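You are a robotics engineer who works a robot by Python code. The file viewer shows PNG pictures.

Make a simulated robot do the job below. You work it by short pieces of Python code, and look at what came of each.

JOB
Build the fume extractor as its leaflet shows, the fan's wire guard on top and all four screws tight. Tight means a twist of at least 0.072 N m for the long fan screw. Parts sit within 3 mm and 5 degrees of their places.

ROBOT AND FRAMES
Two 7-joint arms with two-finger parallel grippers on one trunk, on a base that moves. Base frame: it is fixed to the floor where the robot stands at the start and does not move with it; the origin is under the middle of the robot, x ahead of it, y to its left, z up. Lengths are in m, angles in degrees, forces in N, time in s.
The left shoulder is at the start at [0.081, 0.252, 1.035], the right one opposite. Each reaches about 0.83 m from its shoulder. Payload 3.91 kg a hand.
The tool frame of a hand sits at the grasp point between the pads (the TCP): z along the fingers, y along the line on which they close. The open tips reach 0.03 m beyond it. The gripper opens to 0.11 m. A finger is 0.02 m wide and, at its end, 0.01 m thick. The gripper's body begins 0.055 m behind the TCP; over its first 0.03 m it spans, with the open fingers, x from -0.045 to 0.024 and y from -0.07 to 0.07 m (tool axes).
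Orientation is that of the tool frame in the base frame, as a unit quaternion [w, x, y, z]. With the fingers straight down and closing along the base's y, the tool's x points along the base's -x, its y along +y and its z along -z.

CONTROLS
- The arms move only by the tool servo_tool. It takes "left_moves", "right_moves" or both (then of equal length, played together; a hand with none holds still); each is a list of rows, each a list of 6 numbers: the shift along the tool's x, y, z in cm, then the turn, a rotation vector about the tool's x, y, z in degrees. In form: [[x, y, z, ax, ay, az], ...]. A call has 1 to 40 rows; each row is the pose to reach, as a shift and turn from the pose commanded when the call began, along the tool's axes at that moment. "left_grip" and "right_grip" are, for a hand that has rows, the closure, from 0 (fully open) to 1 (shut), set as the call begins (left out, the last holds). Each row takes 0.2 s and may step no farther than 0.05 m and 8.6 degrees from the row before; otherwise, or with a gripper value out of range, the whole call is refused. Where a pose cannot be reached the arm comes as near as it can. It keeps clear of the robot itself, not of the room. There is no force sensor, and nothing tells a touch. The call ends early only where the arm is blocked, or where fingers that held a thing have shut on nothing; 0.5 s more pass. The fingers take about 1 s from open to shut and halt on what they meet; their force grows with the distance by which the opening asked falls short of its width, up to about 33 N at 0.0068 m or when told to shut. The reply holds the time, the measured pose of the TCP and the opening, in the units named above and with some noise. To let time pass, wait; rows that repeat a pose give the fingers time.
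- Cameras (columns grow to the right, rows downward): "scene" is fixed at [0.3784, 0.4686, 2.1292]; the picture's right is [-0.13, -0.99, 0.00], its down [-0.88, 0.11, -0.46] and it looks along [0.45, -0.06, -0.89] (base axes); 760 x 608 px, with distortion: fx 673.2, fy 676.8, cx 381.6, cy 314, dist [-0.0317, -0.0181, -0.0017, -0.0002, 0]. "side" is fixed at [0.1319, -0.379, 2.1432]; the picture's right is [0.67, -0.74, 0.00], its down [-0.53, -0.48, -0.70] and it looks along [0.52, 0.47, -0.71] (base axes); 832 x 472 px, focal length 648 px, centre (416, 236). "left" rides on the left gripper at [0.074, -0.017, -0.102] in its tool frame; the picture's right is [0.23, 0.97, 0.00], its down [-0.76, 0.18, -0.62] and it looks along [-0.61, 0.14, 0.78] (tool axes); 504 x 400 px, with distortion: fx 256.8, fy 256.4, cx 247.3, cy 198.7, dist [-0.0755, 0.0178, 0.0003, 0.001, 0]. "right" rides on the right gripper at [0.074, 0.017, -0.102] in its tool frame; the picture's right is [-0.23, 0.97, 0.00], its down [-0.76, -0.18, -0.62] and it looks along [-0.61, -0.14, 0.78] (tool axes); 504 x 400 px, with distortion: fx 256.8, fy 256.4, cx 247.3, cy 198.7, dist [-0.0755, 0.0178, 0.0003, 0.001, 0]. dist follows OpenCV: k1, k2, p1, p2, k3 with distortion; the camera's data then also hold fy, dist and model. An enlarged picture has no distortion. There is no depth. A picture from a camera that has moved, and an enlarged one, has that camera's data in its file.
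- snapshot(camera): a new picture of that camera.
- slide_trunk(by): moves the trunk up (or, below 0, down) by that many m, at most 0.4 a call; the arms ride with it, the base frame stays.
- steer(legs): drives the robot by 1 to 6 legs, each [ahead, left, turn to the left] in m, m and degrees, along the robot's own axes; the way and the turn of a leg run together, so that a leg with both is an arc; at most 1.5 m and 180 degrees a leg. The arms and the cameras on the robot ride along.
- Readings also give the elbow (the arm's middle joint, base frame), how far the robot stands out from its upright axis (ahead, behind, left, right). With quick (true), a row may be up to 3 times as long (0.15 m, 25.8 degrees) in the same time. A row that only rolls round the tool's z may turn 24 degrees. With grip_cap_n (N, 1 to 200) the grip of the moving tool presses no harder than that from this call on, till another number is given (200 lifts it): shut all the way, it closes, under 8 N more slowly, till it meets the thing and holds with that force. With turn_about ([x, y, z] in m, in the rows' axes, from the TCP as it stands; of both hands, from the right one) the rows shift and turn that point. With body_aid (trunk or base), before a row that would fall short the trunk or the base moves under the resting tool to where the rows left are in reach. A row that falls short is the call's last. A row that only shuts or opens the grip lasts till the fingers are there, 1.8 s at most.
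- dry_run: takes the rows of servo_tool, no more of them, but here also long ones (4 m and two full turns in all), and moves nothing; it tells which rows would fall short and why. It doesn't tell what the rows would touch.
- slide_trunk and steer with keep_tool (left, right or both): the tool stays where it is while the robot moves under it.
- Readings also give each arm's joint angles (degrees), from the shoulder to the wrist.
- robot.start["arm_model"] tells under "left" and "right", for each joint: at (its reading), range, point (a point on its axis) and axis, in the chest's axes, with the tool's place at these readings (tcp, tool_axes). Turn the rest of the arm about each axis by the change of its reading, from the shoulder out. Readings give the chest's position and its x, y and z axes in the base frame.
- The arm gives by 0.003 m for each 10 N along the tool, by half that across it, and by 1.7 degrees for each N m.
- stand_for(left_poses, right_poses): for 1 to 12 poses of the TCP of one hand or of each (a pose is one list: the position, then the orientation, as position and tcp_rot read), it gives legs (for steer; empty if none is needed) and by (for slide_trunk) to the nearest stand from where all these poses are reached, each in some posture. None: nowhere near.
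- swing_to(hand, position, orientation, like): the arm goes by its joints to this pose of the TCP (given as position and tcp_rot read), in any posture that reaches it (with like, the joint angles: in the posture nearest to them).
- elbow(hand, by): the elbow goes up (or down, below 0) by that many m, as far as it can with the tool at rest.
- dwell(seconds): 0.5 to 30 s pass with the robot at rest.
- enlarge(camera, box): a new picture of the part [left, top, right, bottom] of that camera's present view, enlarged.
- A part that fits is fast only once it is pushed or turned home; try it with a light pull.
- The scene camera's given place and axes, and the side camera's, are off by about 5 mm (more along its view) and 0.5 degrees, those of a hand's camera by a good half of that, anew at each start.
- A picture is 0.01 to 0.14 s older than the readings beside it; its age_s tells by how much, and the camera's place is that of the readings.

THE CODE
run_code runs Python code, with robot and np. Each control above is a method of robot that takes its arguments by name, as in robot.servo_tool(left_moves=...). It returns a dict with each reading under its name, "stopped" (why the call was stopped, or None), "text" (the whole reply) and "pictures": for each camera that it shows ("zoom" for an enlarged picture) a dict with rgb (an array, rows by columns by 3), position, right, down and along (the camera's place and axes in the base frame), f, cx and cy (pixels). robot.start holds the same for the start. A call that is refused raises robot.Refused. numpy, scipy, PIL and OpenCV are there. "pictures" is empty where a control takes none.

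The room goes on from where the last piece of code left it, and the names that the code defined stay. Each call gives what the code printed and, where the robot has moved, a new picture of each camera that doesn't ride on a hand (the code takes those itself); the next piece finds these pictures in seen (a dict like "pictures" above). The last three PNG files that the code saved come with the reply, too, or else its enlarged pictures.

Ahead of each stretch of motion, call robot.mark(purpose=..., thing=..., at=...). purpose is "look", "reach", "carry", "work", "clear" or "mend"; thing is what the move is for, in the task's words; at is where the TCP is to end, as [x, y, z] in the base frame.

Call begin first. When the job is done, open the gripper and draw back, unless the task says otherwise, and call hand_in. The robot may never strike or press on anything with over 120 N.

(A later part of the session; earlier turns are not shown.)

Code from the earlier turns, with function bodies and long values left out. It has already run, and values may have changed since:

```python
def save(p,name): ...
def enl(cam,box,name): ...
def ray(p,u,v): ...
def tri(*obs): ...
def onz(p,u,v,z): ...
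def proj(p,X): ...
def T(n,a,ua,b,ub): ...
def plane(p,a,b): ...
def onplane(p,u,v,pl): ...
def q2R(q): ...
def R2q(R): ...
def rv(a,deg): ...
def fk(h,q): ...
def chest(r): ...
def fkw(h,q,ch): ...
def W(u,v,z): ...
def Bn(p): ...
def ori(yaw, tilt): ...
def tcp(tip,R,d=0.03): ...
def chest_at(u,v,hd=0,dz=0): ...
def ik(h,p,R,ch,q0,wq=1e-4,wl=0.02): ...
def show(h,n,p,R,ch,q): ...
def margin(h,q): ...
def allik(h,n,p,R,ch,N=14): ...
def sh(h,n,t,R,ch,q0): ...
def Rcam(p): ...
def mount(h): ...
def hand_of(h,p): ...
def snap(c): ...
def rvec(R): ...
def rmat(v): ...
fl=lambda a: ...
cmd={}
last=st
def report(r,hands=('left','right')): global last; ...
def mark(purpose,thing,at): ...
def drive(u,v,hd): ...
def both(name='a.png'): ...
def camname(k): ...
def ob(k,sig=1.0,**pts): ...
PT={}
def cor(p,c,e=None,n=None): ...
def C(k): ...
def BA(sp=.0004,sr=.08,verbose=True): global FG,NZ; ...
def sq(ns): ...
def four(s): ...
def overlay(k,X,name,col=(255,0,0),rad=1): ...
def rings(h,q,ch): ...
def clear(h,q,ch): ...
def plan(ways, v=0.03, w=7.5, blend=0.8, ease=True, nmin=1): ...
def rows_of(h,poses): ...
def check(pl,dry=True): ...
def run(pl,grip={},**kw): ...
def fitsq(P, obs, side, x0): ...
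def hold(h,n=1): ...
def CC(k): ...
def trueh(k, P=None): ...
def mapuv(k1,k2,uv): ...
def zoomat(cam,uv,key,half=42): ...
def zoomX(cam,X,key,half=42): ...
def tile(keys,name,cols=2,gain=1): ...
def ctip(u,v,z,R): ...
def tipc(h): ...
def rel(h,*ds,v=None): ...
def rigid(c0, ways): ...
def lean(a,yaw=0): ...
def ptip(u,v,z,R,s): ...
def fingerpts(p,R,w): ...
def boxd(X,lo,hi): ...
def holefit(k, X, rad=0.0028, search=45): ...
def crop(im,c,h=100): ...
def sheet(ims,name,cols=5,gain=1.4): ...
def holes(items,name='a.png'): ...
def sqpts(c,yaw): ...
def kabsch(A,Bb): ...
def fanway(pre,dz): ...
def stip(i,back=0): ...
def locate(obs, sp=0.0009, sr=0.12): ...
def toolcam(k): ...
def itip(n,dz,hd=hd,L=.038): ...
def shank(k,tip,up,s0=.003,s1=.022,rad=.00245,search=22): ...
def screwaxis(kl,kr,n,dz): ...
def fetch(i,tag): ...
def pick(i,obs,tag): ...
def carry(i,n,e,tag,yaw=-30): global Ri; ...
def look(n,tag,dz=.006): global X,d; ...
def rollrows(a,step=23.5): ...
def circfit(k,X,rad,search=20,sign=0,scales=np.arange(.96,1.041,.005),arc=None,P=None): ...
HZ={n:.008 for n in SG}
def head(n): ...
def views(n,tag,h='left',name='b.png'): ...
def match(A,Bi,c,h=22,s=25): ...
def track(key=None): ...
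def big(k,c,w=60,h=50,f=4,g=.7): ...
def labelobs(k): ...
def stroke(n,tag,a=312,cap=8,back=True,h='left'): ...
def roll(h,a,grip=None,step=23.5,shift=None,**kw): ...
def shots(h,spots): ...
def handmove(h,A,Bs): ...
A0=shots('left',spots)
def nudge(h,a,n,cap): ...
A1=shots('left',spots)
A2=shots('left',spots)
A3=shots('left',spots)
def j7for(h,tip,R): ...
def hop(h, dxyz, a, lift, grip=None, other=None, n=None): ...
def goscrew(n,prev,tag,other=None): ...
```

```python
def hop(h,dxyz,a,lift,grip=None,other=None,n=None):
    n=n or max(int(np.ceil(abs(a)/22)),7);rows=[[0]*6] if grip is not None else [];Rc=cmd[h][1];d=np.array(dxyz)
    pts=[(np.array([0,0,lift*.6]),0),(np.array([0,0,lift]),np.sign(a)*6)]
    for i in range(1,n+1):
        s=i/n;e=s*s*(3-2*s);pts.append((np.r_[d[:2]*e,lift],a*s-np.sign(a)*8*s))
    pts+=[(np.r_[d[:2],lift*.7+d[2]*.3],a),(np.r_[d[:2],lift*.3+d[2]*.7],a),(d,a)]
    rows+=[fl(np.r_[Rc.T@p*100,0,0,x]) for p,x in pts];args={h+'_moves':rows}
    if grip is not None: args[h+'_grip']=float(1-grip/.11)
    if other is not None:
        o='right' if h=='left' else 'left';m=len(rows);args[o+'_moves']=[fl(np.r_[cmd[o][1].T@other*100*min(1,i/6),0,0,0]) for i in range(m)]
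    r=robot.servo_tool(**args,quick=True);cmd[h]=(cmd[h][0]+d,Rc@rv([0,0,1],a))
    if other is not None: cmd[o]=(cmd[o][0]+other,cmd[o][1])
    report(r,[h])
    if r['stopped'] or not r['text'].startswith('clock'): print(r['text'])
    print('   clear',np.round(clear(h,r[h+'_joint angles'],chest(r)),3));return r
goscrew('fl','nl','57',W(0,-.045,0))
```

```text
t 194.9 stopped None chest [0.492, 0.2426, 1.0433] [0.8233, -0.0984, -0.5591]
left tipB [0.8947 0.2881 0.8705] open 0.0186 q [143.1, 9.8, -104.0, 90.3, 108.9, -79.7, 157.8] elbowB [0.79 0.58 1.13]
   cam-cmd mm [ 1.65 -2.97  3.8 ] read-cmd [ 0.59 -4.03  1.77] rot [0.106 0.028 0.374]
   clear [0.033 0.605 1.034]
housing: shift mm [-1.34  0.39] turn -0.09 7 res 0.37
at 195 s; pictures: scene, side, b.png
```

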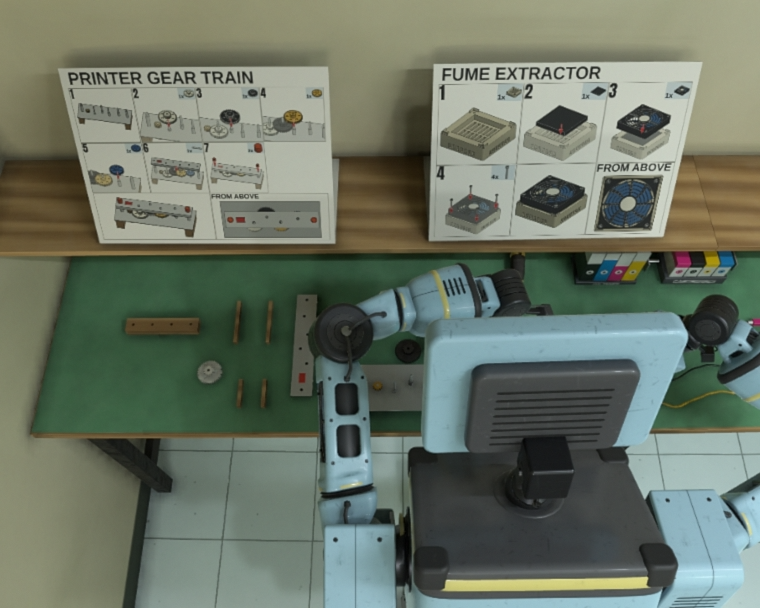

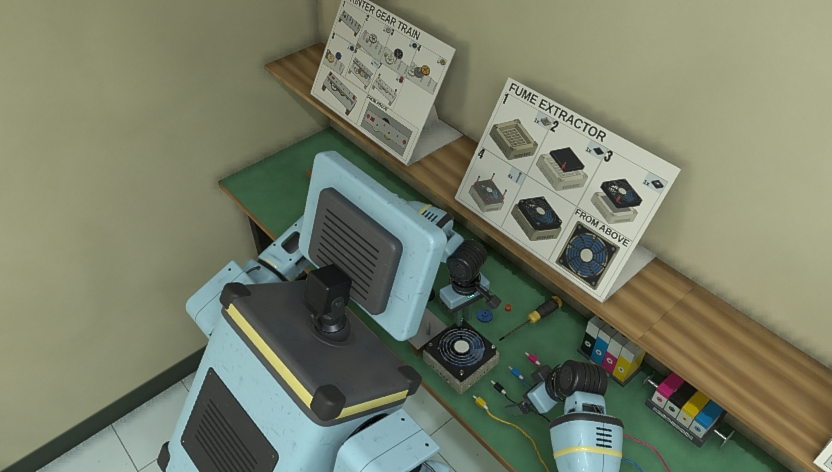

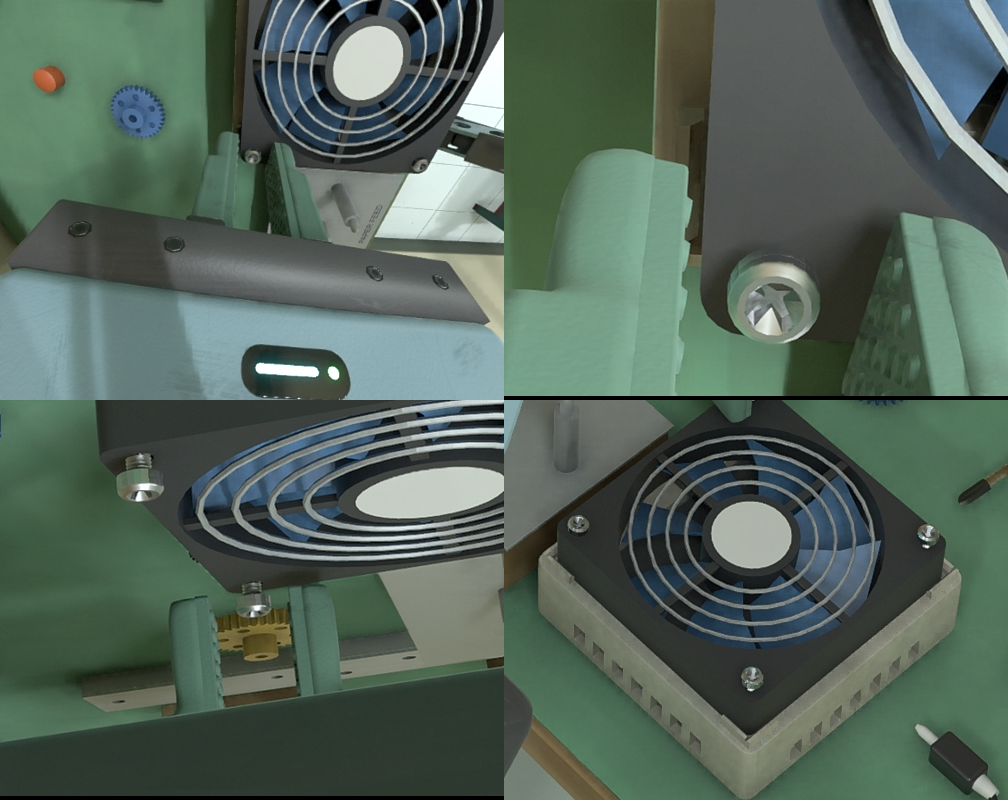

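```python
def centre(n,tag,uv,zt=.0016):
    p,R=locate([labelobs('L'+tag),(head(n),'L'+tag+'s',*uv,1)]);e=p+R[:,2]*.03-PT['p_'+n];print('tip rel. hole',Bn(e)*1e3)
    assert np.abs(e[:2]).max()<.004
    mark('work','long fan screw',tcp(PT['p_'+n],cmd['left'][1]))
    run(plan({'left':[(tipc('left')-e+[0,0,zt],cmd['left'][1])]}))
def rundown(n,tag,k0,k1,a=316):
    ks=[]
    for i in range(k0,k1):
        t='%s_%d'%(tag,i);th0=track();zoomat('left',(250,140),'L'+t+'b',42)
        r=roll('left',a,0,grip_cap_n=9);zoomat('left',(250,140),'L'+t+'e',42);zoomX('right',PT['p_'+n]+[0,0,.004],'R'+t+'e');th=track();ks.append(t)
        if r['stopped'] or abs(th-th0)>2 or not .007<r['left_opening']<.0097: print('STOP');break
        if i<5:
            r=roll('left',-a,.015);zoomX('right',PT['p_'+n]+[0,0,.004],'R'+t+'e')
            if r['stopped']: break
    sheet([big('L'+t+'b',(268,308),50,50,3,1) for t in ks]+[big('L'+t+'e',(268,308),50,50,3,1) for t in ks]+[big('R'+t+'e',(252,198),50,50,3,1) for t in ks],'c.png',len(ks))
centre('fl','57',(268.5,309.5))
rundown('fl','58',0,3)
```

```text
locate left [-1.37  0.56 -0.82  0.05 -0.04  0.24] res [-0.4 -0.4  1.1  0.8]
tip rel. hole [ 0.5244 -0.8881  4.2431]
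t 195.5 stopped None chest [0.492, 0.2428, 1.0433] [0.8233, -0.0985, -0.559]
left tipB [0.8923 0.289  0.8694] open 0.0186 q [142.9, 10.0, -104.2, 90.7, 108.6, -79.4, 158.0] elbowB [0.8  0.58 1.13]
   cam-cmd mm [-0.17 -2.88  5.31] read-cmd [-1.11 -2.26  2.51] rot [0.13  0.05  0.418]
   clear [0.034 0.604 1.031]
housing: shift mm [-1.34  0.39] turn -0.09 7 res 0.37
t 199.7 stopped None chest [0.4922, 0.2413, 1.0425] [0.8224, -0.0984, -0.5603]
left tipB [0.8928 0.2889 0.8683] open 0.0082 q [129.8, 11.4, -87.7, 90.7, 95.6, -93.2, -155.3] elbowB [0.81 0.59 1.06]
   cam-cmd mm [ 0.28 -2.93  4.25] read-cmd [-0.36 -2.67  3.11] rot [0.045 0.195 0.479]
housing: shift mm [-1.55  0.47] turn 0.17 7 res 0.35
t 203.5 stopped None chest [0.4922, 0.2414, 1.0425] [0.8225, -0.0983, -0.5602]
left tipB [0.8931 0.2907 0.8673] open 0.0151 q [143.0, 10.0, -104.0, 90.7, 108.6, -79.6, 158.3] elbowB [0.79 0.58 1.13]
   cam-cmd mm [ 0.5  -1.15  3.26] read-cmd [-0.63 -2.91  3.41] rot [0.251 0.063 0.089]
housing: shift mm [-1.56  0.43] turn 0.12 7 res 0.40
t 208.2 stopped None chest [0.492, 0.2415, 1.0419] [0.823, -0.0983, -0.5594]
left tipB [0.8928 0.289  0.8679] open 0.0081 q [129.4, 11.3, -87.4, 90.7, 95.2, -93.5, -154.9] elbowB [0.81 0.58 1.07]
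   cam-cmd mm [ 0.24 -2.89  3.83] read-cmd [-0.51 -3.1   3.31] rot [0.126 0.191 0.218]
housing: shift mm [-1.7   0.47] turn 0.10 7 res 0.34
t 212.7 stopped None chest [0.4919, 0.2416, 1.0416] [0.8229, -0.0984, -0.5595]
left tipB [0.8929 0.2906 0.8687] open 0.0152 q [142.2, 10.3, -103.2, 90.9, 107.7, -80.1, 158.3] elbowB [0.8  0.58 1.13]
   cam-cmd mm [ 0.3  -1.19  4.65] read-cmd [-0.63 -2.91  3.61] rot [0.416 0.19  0.52 ]
housing: shift mm [-1.82  0.41] turn 0.16 7 res 0.33
t 217.4 stopped None chest [0.4924, 0.2417, 1.0425] [0.8227, -0.0983, -0.56]
left tipB [0.8927 0.2895 0.8672] open 0.0082 q [129.3, 11.3, -87.0, 90.6, 95.1, -93.9, -155.0] elbowB [0.81 0.59 1.06]
   cam-cmd mm [ 0.23 -2.34  3.07] read-cmd [-0.43 -2.88  3.51] rot [-0.05   0.122  0.209]
housing: shift mm [-1.66  0.65] turn -0.04 7 res 0.31
t 221.9 stopped None chest [0.4923, 0.2418, 1.0422] [0.8226, -0.0983, -0.5601]
left tipB [0.8933 0.2895 0.8677] open 0.0152 q [143.1, 9.9, -104.2, 90.6, 108.8, -79.6, 158.2] elbowB [0.79 0.58 1.13]
   cam-cmd mm [ 0.79 -2.47  3.57] read-cmd [-0.42 -2.98  3.31] rot [ 0.18  -0.01   0.183]
at 222 s; pictures: scene, side, c.png
```

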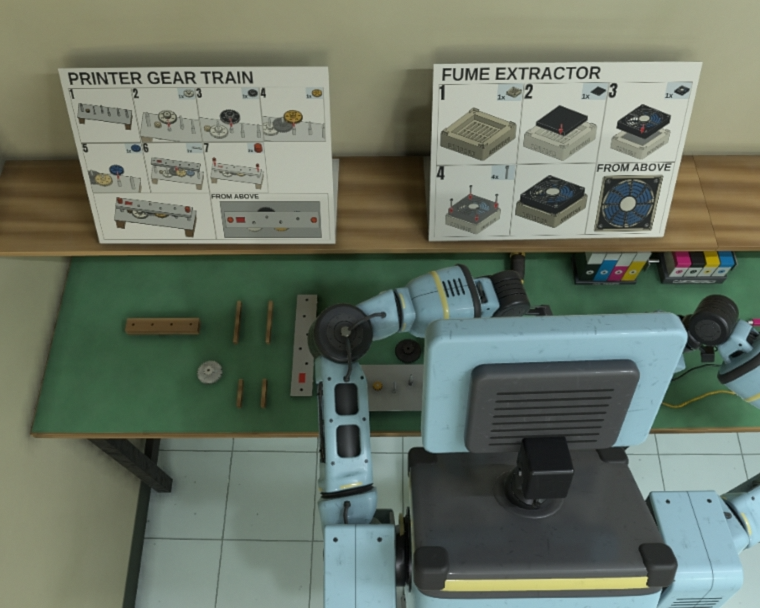

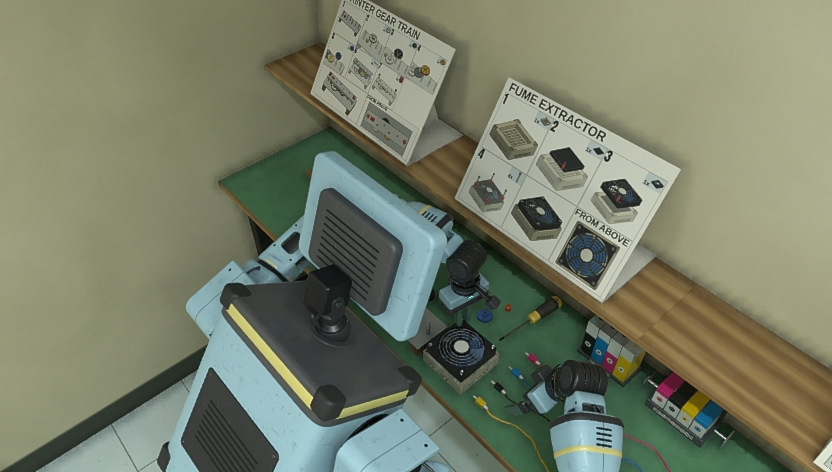

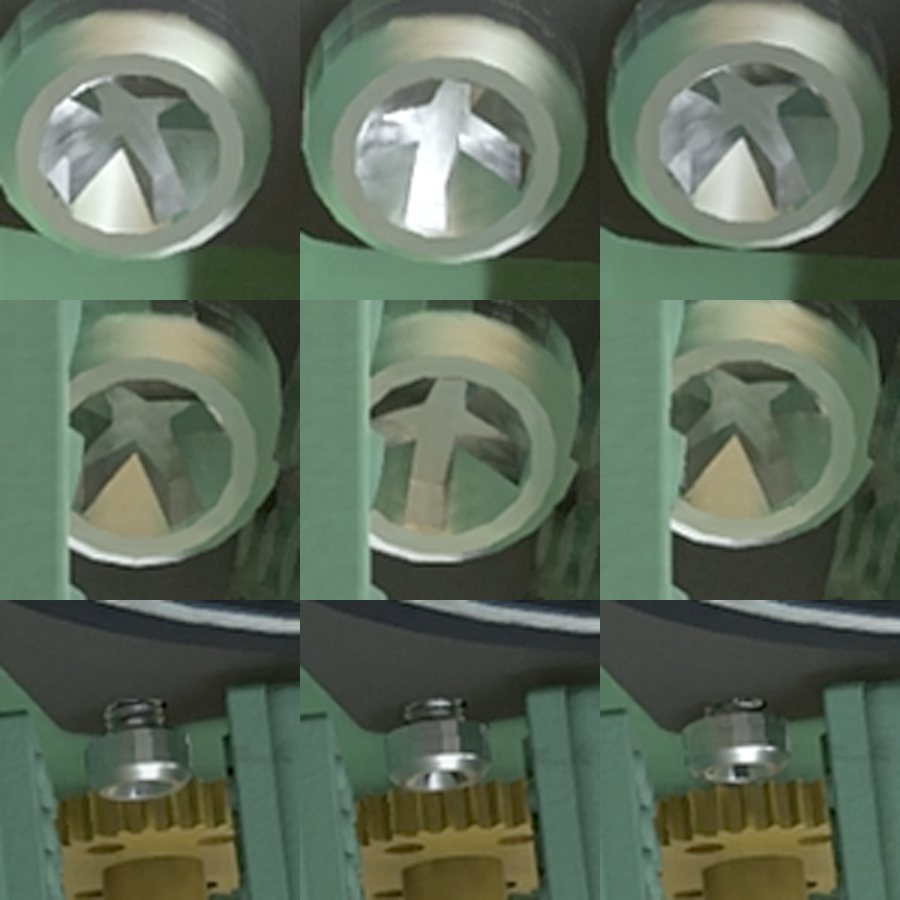

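```python
run(plan({'left':rel('left',(0,0,-.0016))}))
rundown('fl','58',3,6)
```

```text
t 222.4 stopped None chest [0.4923, 0.2418, 1.0422] [0.8226, -0.0983, -0.5601]
left tipB [0.8939 0.2892 0.8664] open 0.0152 q [143.0, 9.9, -104.2, 90.6, 108.7, -79.5, 158.2] elbowB [0.79 0.58 1.13]
   cam-cmd mm [ 1.39 -2.74  3.93] read-cmd [-0.37 -3.38  3.11] rot [0.178 0.02  0.089]
   clear [0.033 0.605 1.03 ]
housing: shift mm [-1.8   0.57] turn -0.10 7 res 0.36
t 226.7 stopped None chest [0.4923, 0.2417, 1.0422] [0.8226, -0.0983, -0.5601]
left tipB [0.8929 0.2891 0.8658] open 0.008 q [129.3, 11.3, -87.3, 90.6, 95.0, -93.5, -155.4] elbowB [0.81 0.59 1.06]
   cam-cmd mm [ 0.32 -2.77  3.31] read-cmd [ 0.33 -2.49  2.51] rot [0.122 0.205 0.711]
housing: shift mm [-1.4   0.67] turn -0.25 7 res 0.36
t 230.6 stopped None chest [0.4923, 0.2419, 1.0429] [0.8229, -0.0984, -0.5596]
left tipB [0.8936 0.2892 0.8662] open 0.0148 q [142.0, 10.2, -103.2, 90.8, 107.6, -80.2, 158.4] elbowB [0.79 0.58 1.13]
   cam-cmd mm [ 1.09 -2.62  3.67] read-cmd [ 0.8  -1.43  2.51] rot [0.19  0.148 0.354]
housing: shift mm [-1.43  0.62] turn -0.34 7 res 0.40
t 234.6 stopped None chest [0.4913, 0.2415, 1.0444] [0.8242, -0.0985, -0.5577]
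left tipB [0.893  0.2882 0.8665] open 0.008 q [128.4, 11.4, -86.9, 90.7, 94.4, -93.6, -155.2] elbowB [0.81 0.59 1.06]
   cam-cmd mm [ 0.49 -3.52  4.05] read-cmd [ 0.87 -2.03  2.21] rot [-0.035  0.367  0.398]
housing: shift mm [-1.4   0.63] turn -0.36 7 res 0.39
t 238.5 stopped None chest [0.4921, 0.2424, 1.0421] [0.8228, -0.0984, -0.5597]
left tipB [0.8941 0.2906 0.8664] open 0.0151 q [142.1, 10.1, -103.3, 90.5, 107.8, -80.3, 158.1] elbowB [0.79 0.58 1.13]
   cam-cmd mm [ 1.62 -1.33  3.9 ] read-cmd [ 0.87 -2.03  2.11] rot [ 0.064 -0.001  0.378]
housing: shift mm [-1.42  0.65] turn -0.36 7 res 0.37
t 242.6 stopped None chest [0.4912, 0.2419, 1.0435] [0.8238, -0.0985, -0.5583]
left tipB [0.8926 0.2903 0.867 ] open 0.0077 q [128.4, 11.4, -86.6, 90.7, 94.2, -94.1, -155.2] elbowB [0.81 0.59 1.06]
   cam-cmd mm [-0.02 -1.59  4.51] read-cmd [ 0.64 -1.75  2.31] rot [0.186 0.194 0.411]
housing: shift mm [-1.37  0.61] turn -0.41 7 res 0.39
at 243 s; pictures: scene, side, c.png
```

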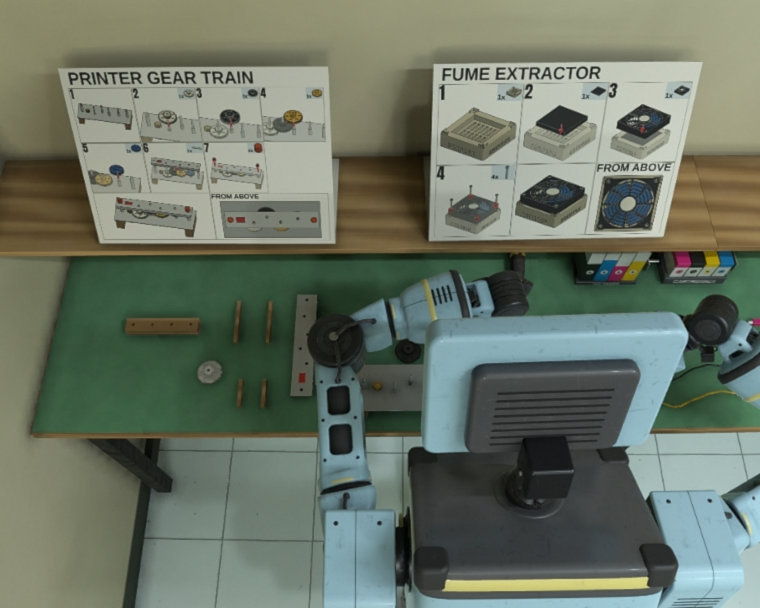

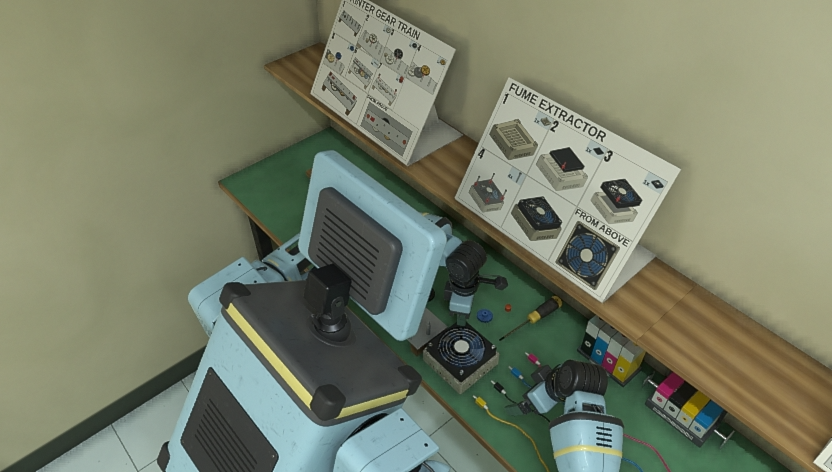

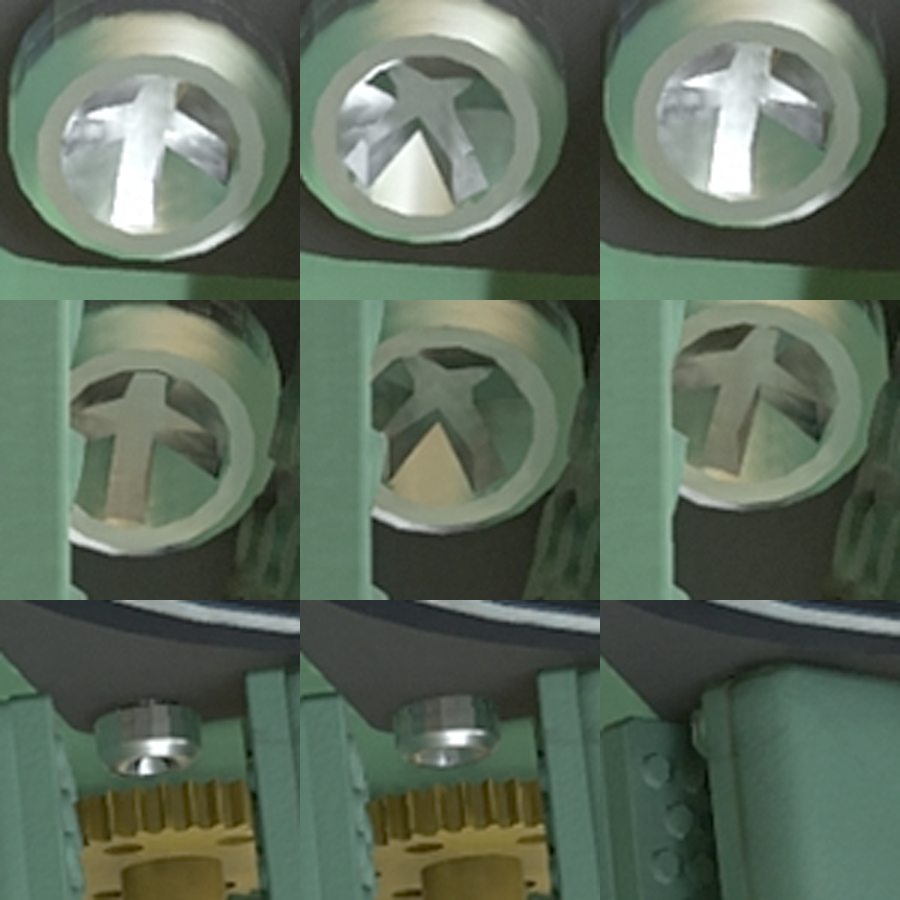

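```python
HZ['fl']=.0041
cmd_backup=dict(cmd)
goscrew('fr','fl','59')
ks=[]
for n in('fl','nl','nr'): zoomX('right',PT['p_'+n]+[0,0,.004],'R59'+n);ks.append('R59'+n)
sheet([big(k,(252,198),40,40,4,1) for k in ks],'c.png',3)
```

```text
t 247.4 stopped None chest [0.4912, 0.2417, 1.043] [0.8232, -0.0984, -0.5591]
left tipB [0.8933 0.1843 0.8701] open 0.019 q [143.3, -8.6, -105.5, 71.2, 114.1, -79.7, 158.5] elbowB [0.79 0.47 1.13]
   cam-cmd mm [ 0.5  -2.73  4.14] read-cmd [ 0.78 -2.3   2.23] rot [ 0.234 -0.061  0.495]
   clear [0.037 0.711 1.033]
housing: shift mm [-1.36  0.61] turn -0.42 7 res 0.40
at 247 s; pictures: scene, side, b.png, c.png
```

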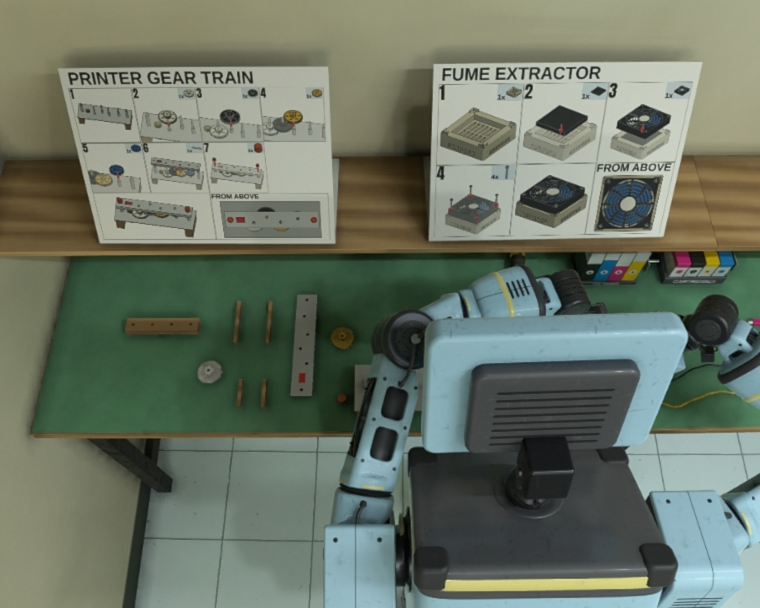

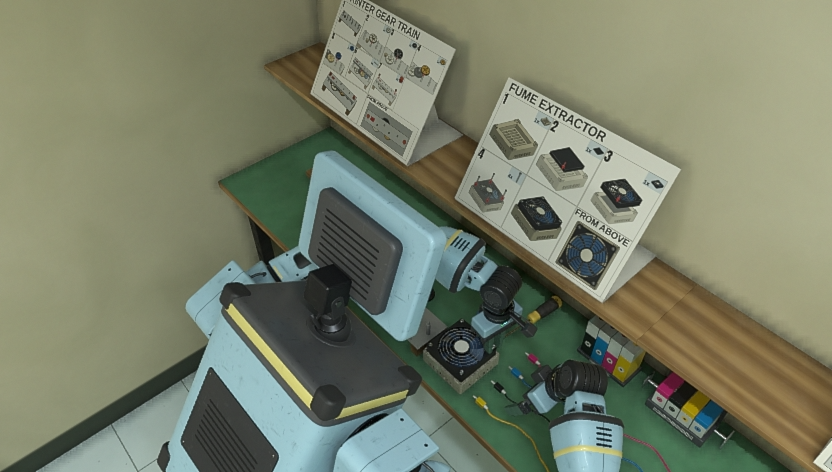

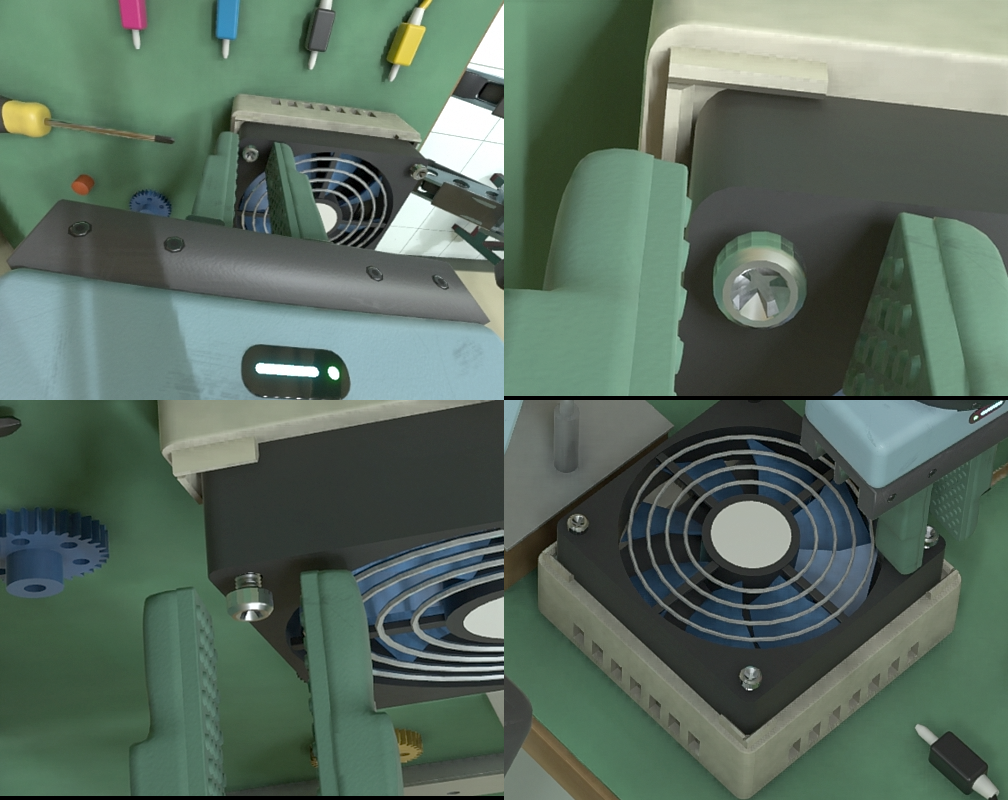

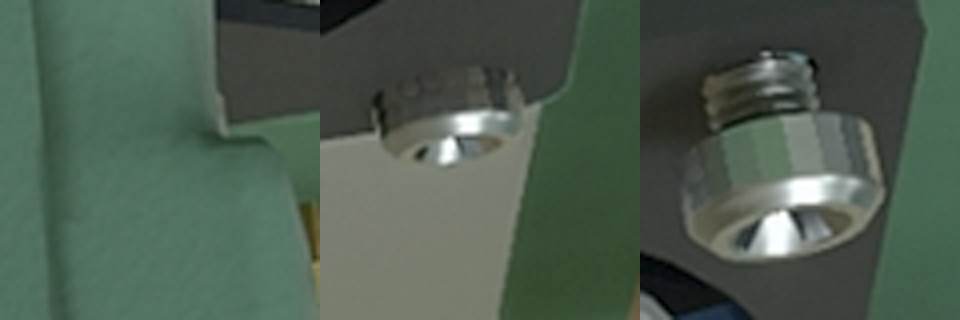

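```python
zoomX('left',head('nr'),'L59nr');zoomat('left',(150,138),'L59t');zoomat('left',(45,118),'L59h',45);zoomat('left',(115,195),'L59g',50)
tile(['L59nr','L59t','L59h','L59g'],'a.png',gain=1.2)
```

```text
at 247 s; pictures: a.png
```

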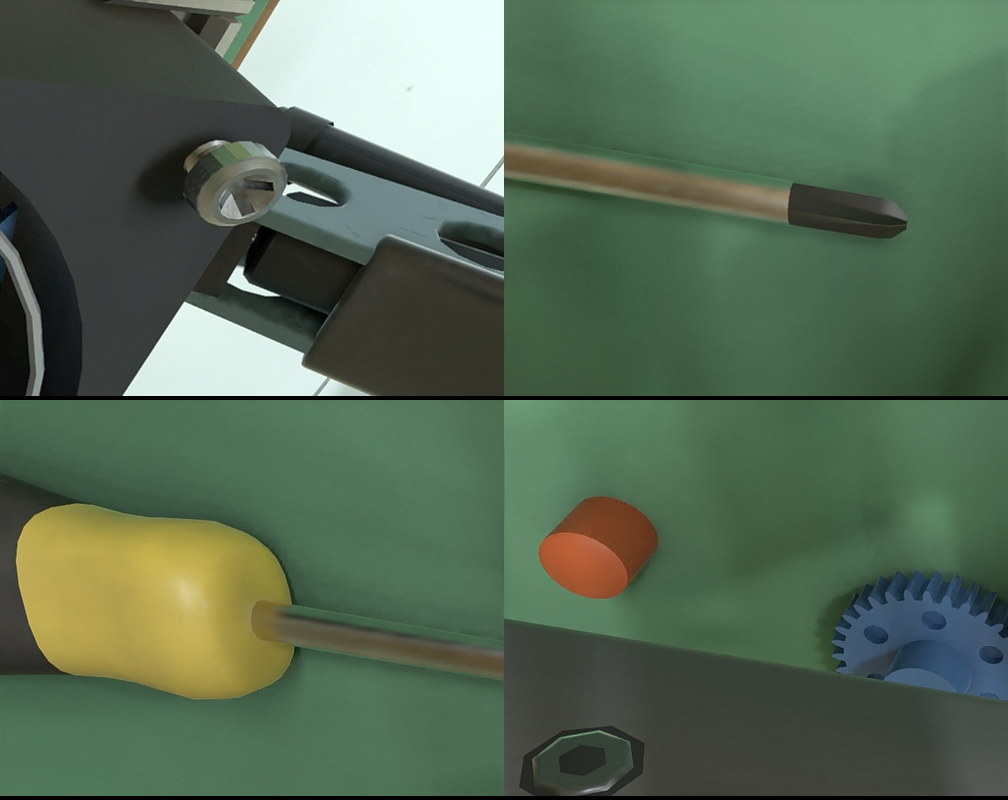

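```python
def centre(n,obs,zt=.0016):
    p,R=locate(obs);e=p+R[:,2]*.03-PT['p_'+n];print('tip rel. hole',Bn(e)*1e3)
    assert np.abs(e[:2]).max()<.004 and .002<e[2]<.007
    mark('work','long fan screw',tcp(PT['p_'+n],cmd['left'][1]))
    run(plan({'left':[(tipc('left')-e+[0,0,zt],cmd['left'][1])]}))
centre('fr',[(head('fr'),'L59s',255,294.5,1),(head('nr'),'L59nr',247,197,1),('cap','L59g',79,165,2)],.0014)
rundown('fr','60',0,3)
```

```text
locate left [-1.2   1.08 -0.95  0.09 -0.02  0.04] res [ 0.4 -0.5 -0.3  0.3  0.1  1.3]
tip rel. hole [-1.0554  1.0234  3.76  ]
t 247.9 stopped None chest [0.4912, 0.2416, 1.043] [0.8232, -0.0984, -0.5591]
left tipB [0.8948 0.184  0.8683] open 0.019 q [143.0, -8.8, -105.6, 70.7, 113.9, -79.6, 158.3] elbowB [0.79 0.47 1.13]
   cam-cmd mm [ 0.95 -1.95  4.71] read-cmd [-0.01 -1.85  3.19] rot [ 0.27  -0.     0.434]
   clear [0.036 0.713 1.031]
housing: shift mm [-1.36  0.6 ] turn -0.42 7 res 0.40
t 252.4 stopped None chest [0.491, 0.2423, 1.0431] [0.8228, -0.0983, -0.5598]
left tipB [0.8948 0.1832 0.8682] open 0.0086 q [130.6, -7.2, -88.7, 70.8, 95.8, -92.3, -154.2] elbowB [0.8  0.48 1.07]
   cam-cmd mm [ 0.97 -2.66  4.6 ] read-cmd [-0.86 -3.16  2.59] rot [0.033 0.296 0.352]
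housing: shift mm [-0.7 -0.2] turn -0.59 7 res 0.38
t 256.3 stopped None chest [0.492, 0.2416, 1.0419] [0.8224, -0.0983, -0.5604]
left tipB [0.8943 0.1824 0.8682] open 0.0153 q [142.8, -8.8, -105.0, 70.4, 113.5, -80.2, 158.6] elbowB [0.79 0.47 1.13]
   cam-cmd mm [ 0.46 -3.58  4.61] read-cmd [-1.11 -1.88  3.59] rot [ 0.189 -0.064  0.238]
housing: shift mm [-0.7  -0.19] turn -0.59 7 res 0.37
t 260.4 stopped None chest [0.4911, 0.2418, 1.0448] [0.8243, -0.0986, -0.5575]
left tipB [0.894 0.184 0.869] open 0.008 q [130.0, -7.3, -88.6, 70.7, 95.3, -92.4, -154.3] elbowB [0.8  0.48 1.07]
   cam-cmd mm [ 0.09 -1.89  5.37] read-cmd [-0.5  -2.82  3.69] rot [0.155 0.287 0.504]
housing: shift mm [-0.78 -0.3 ] turn -0.68 7 res 0.40
t 264.3 stopped None chest [0.4915, 0.2414, 1.0424] [0.8227, -0.0983, -0.5599]
left tipB [0.8946 0.1839 0.8683] open 0.0156 q [142.2, -8.6, -104.3, 70.7, 112.5, -80.6, 159.0] elbowB [0.78 0.47 1.13]
   cam-cmd mm [ 0.65 -2.13  4.7 ] read-cmd [-0.56 -3.13  3.59] rot [ 0.365 -0.172  0.323]
housing: shift mm [-0.74 -0.26] turn -0.62 7 res 0.36
t 268.6 stopped None chest [0.4921, 0.2415, 1.042] [0.823, -0.0984, -0.5594]
left tipB [0.8931 0.1834 0.8683] open 0.0078 q [129.7, -7.2, -87.6, 70.7, 94.7, -93.2, -154.1] elbowB [0.8  0.48 1.06]
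   cam-cmd mm [-0.71 -2.5   4.7 ] read-cmd [-0.65 -1.53  3.49] rot [-0.042  0.235  0.276]
housing: shift mm [-0.73 -0.19] turn -0.56 7 res 0.42
t 272.5 stopped None chest [0.4921, 0.2415, 1.042] [0.823, -0.0984, -0.5594]
left tipB [0.8941 0.1835 0.8677] open 0.015 q [141.8, -8.4, -103.9, 70.8, 112.2, -80.7, 159.3] elbowB [0.78 0.47 1.12]
   cam-cmd mm [ 0.27 -2.38  4.1 ] read-cmd [-0.77 -1.34  3.79] rot [ 0.241  0.086 -0.049]
at 273 s; pictures: scene, side, c.png
```

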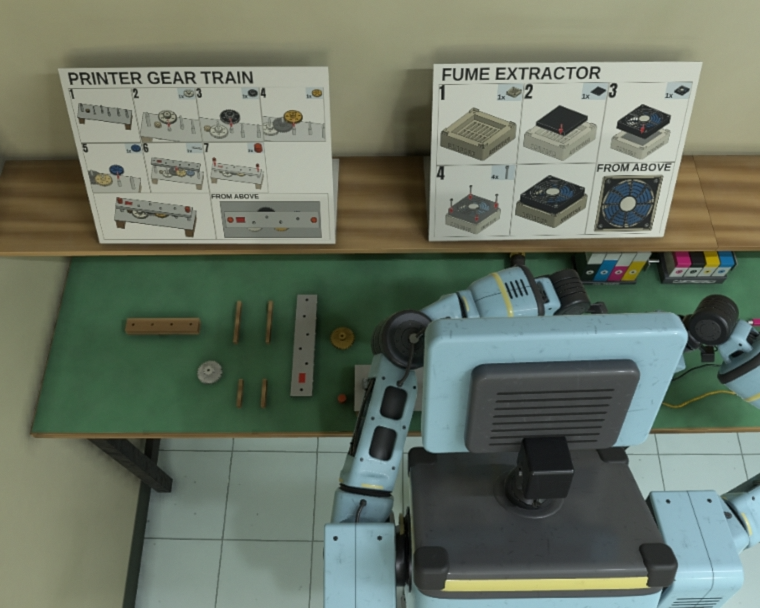

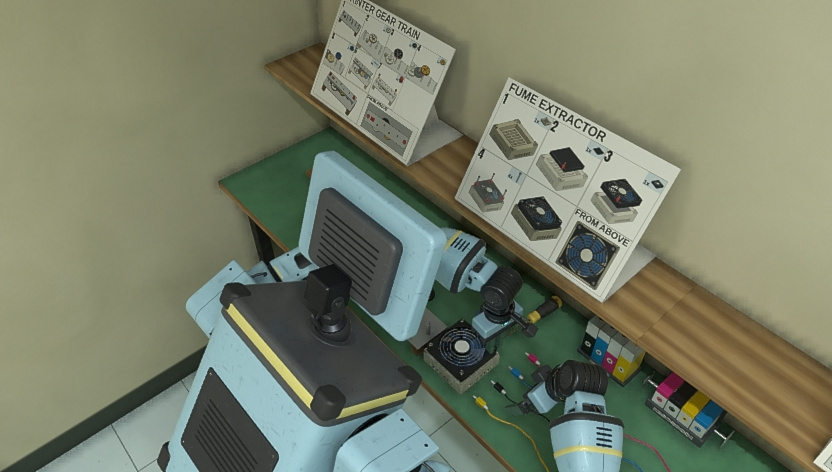

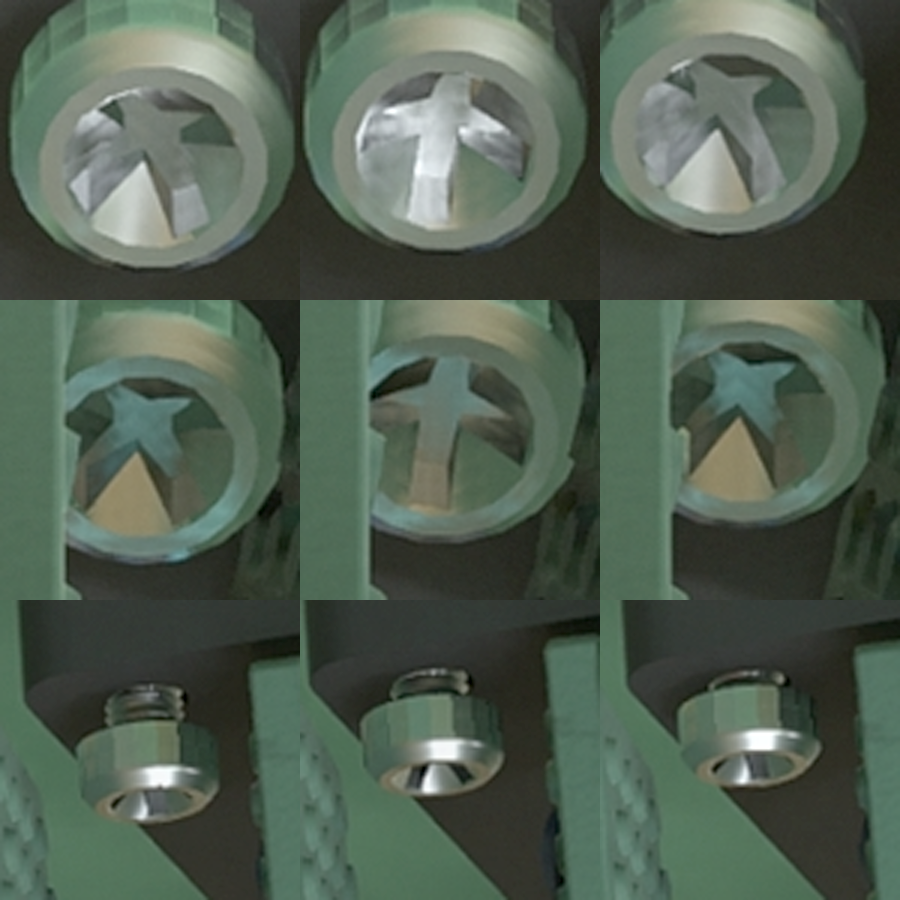

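```python
run(plan({'left':rel('left',(0,0,-.0018))}))
def rundown(n,tag,k0,k1,a=316):
    ks=[]
    for i in range(k0,k1):
        t='%s_%d'%(tag,i);th0=track();zoomat('left',(250,140),'L'+t+'b',42)
        r=roll('left',a if i<5 else 280,0,grip_cap_n=9);zoomat('left',(250,140),'L'+t+'e',42);zoomX('right',PT['p_'+n]+[0,0,.004],'R'+t+'e');th=track();ks.append(t)
        if r['stopped'] or abs(th-th0)>2 or not .007<r['left_opening']<.0097: print('STOP');return False
        if i<5:
            r=roll('left',-a,.015);zoomX('right',PT['p_'+n]+[0,0,.004],'R'+t+'e')
            if r['stopped']: return False
    sheet([big('L'+t+'b',(268,303),50,50,3,1) for t in ks]+[big('L'+t+'e',(268,303),50,50,3,1) for t in ks]+[big('R'+t+'e',(252,198),50,50,3,1) for t in ks],'c.png',len(ks));return True
if rundown('fr','60',3,6):
    HZ['fr']=.0041;goscrew('nr','fr','61')
    zoomX('left',head('fr'),'L61fr');zoomX('left',head('nl'),'L61nl');zoomX('right',head('fr'),'R61fr');zoomX('right',head('fl'),'R61fl')
    tile(['L61fr','L61nl','R61fr','R61fl'],'a.png',gain=1.3)
```

```text
t 273.0 stopped None chest [0.4921, 0.2415, 1.042] [0.823, -0.0984, -0.5594]
left tipB [0.8938 0.1845 0.8655] open 0.015 q [141.6, -8.3, -104.0, 70.9, 112.0, -80.6, 159.2] elbowB [0.79 0.47 1.12]
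   cam-cmd mm [-0.06 -1.33  3.64] read-cmd [-0.15 -1.47  2.69] rot [0.232 0.218 0.154]
   clear [0.035 0.711 1.027]
housing: shift mm [-0.7  -0.16] turn -0.54 7 res 0.39
t 277.0 stopped None chest [0.4915, 0.2427, 1.042] [0.8226, -0.0984, -0.56]
left tipB [0.8927 0.1837 0.8657] open 0.0081 q [130.0, -7.4, -87.9, 70.5, 94.9, -93.3, -154.3] elbowB [0.8  0.48 1.06]
   cam-cmd mm [-1.19 -2.31  3.87] read-cmd [-0.23 -1.68  2.79] rot [0.214 0.044 0.514]
housing: shift mm [-0.56 -0.19] turn -0.58 7 res 0.38
t 281.0 stopped None chest [0.4914, 0.2425, 1.0424] [0.8229, -0.0984, -0.5597]
left tipB [0.8947 0.1827 0.8667] open 0.0151 q [141.5, -8.6, -103.8, 70.5, 111.9, -81.1, 158.9] elbowB [0.79 0.47 1.12]
   cam-cmd mm [ 0.96 -3.21  4.87] read-cmd [-0.39 -2.    2.69] rot [-0.003  0.089  0.415]
housing: shift mm [-0.57 -0.28] turn -0.67 7 res 0.43
t 285.1 stopped None chest [0.4924, 0.2415, 1.0422] [0.8231, -0.0984, -0.5593]
left tipB [0.8939 0.1822 0.8659] open 0.0081 q [129.5, -7.1, -87.5, 71.0, 94.3, -93.0, -153.9] elbowB [0.8  0.48 1.06]
   cam-cmd mm [-0.03 -3.57  4.09] read-cmd [-0.39 -2.    2.79] rot [0.004 0.465 0.238]
housing: shift mm [-0.68 -0.33] turn -0.79 7 res 0.41
t 288.9 stopped None chest [0.4919, 0.2424, 1.0419] [0.8226, -0.0985, -0.56]
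left tipB [0.8938 0.184  0.8663] open 0.015 q [140.9, -8.3, -102.8, 70.7, 110.7, -81.7, 159.4] elbowB [0.79 0.47 1.12]
   cam-cmd mm [-0.11 -2.01  4.46] read-cmd [-0.39 -1.19  2.69] rot [ 0.25  -0.037  0.335]
housing: shift mm [-0.69 -0.29] turn -0.77 7 res 0.33
t 292.8 stopped None chest [0.4911, 0.2419, 1.0465] [0.8246, -0.0986, -0.5571]
left tipB [0.8953 0.1828 0.8662] open 0.0081 q [129.6, -7.1, -88.4, 70.9, 94.9, -92.3, -118.2] elbowB [0.8  0.48 1.07]
   cam-cmd mm [ 1.3  -2.92  4.37] read-cmd [-0.12 -1.77  2.89] rot [-0.303  0.477  0.479]
housing: shift mm [-0.62 -0.15] turn -0.67 7 res 0.40
t 297.3 stopped None chest [0.4911, 0.2419, 1.0426] [0.823, -0.0984, -0.5594]
left tipB [0.7889 0.1831 0.8683] open 0.0191 q [148.4, -6.4, -103.2, 93.1, 114.2, -74.0, 156.5] elbowB [0.78 0.48 1.16]
   cam-cmd mm [-0.01 -3.04  2.99] read-cmd [-0.5  -2.56  2.41] rot [0.166 0.055 0.179]
   clear [0.114 0.7   1.041]
housing: shift mm [-0.69 -0.31] turn -0.77 5 res 0.24
at 297 s; pictures: scene, side, c.png, b.png, a.png
```

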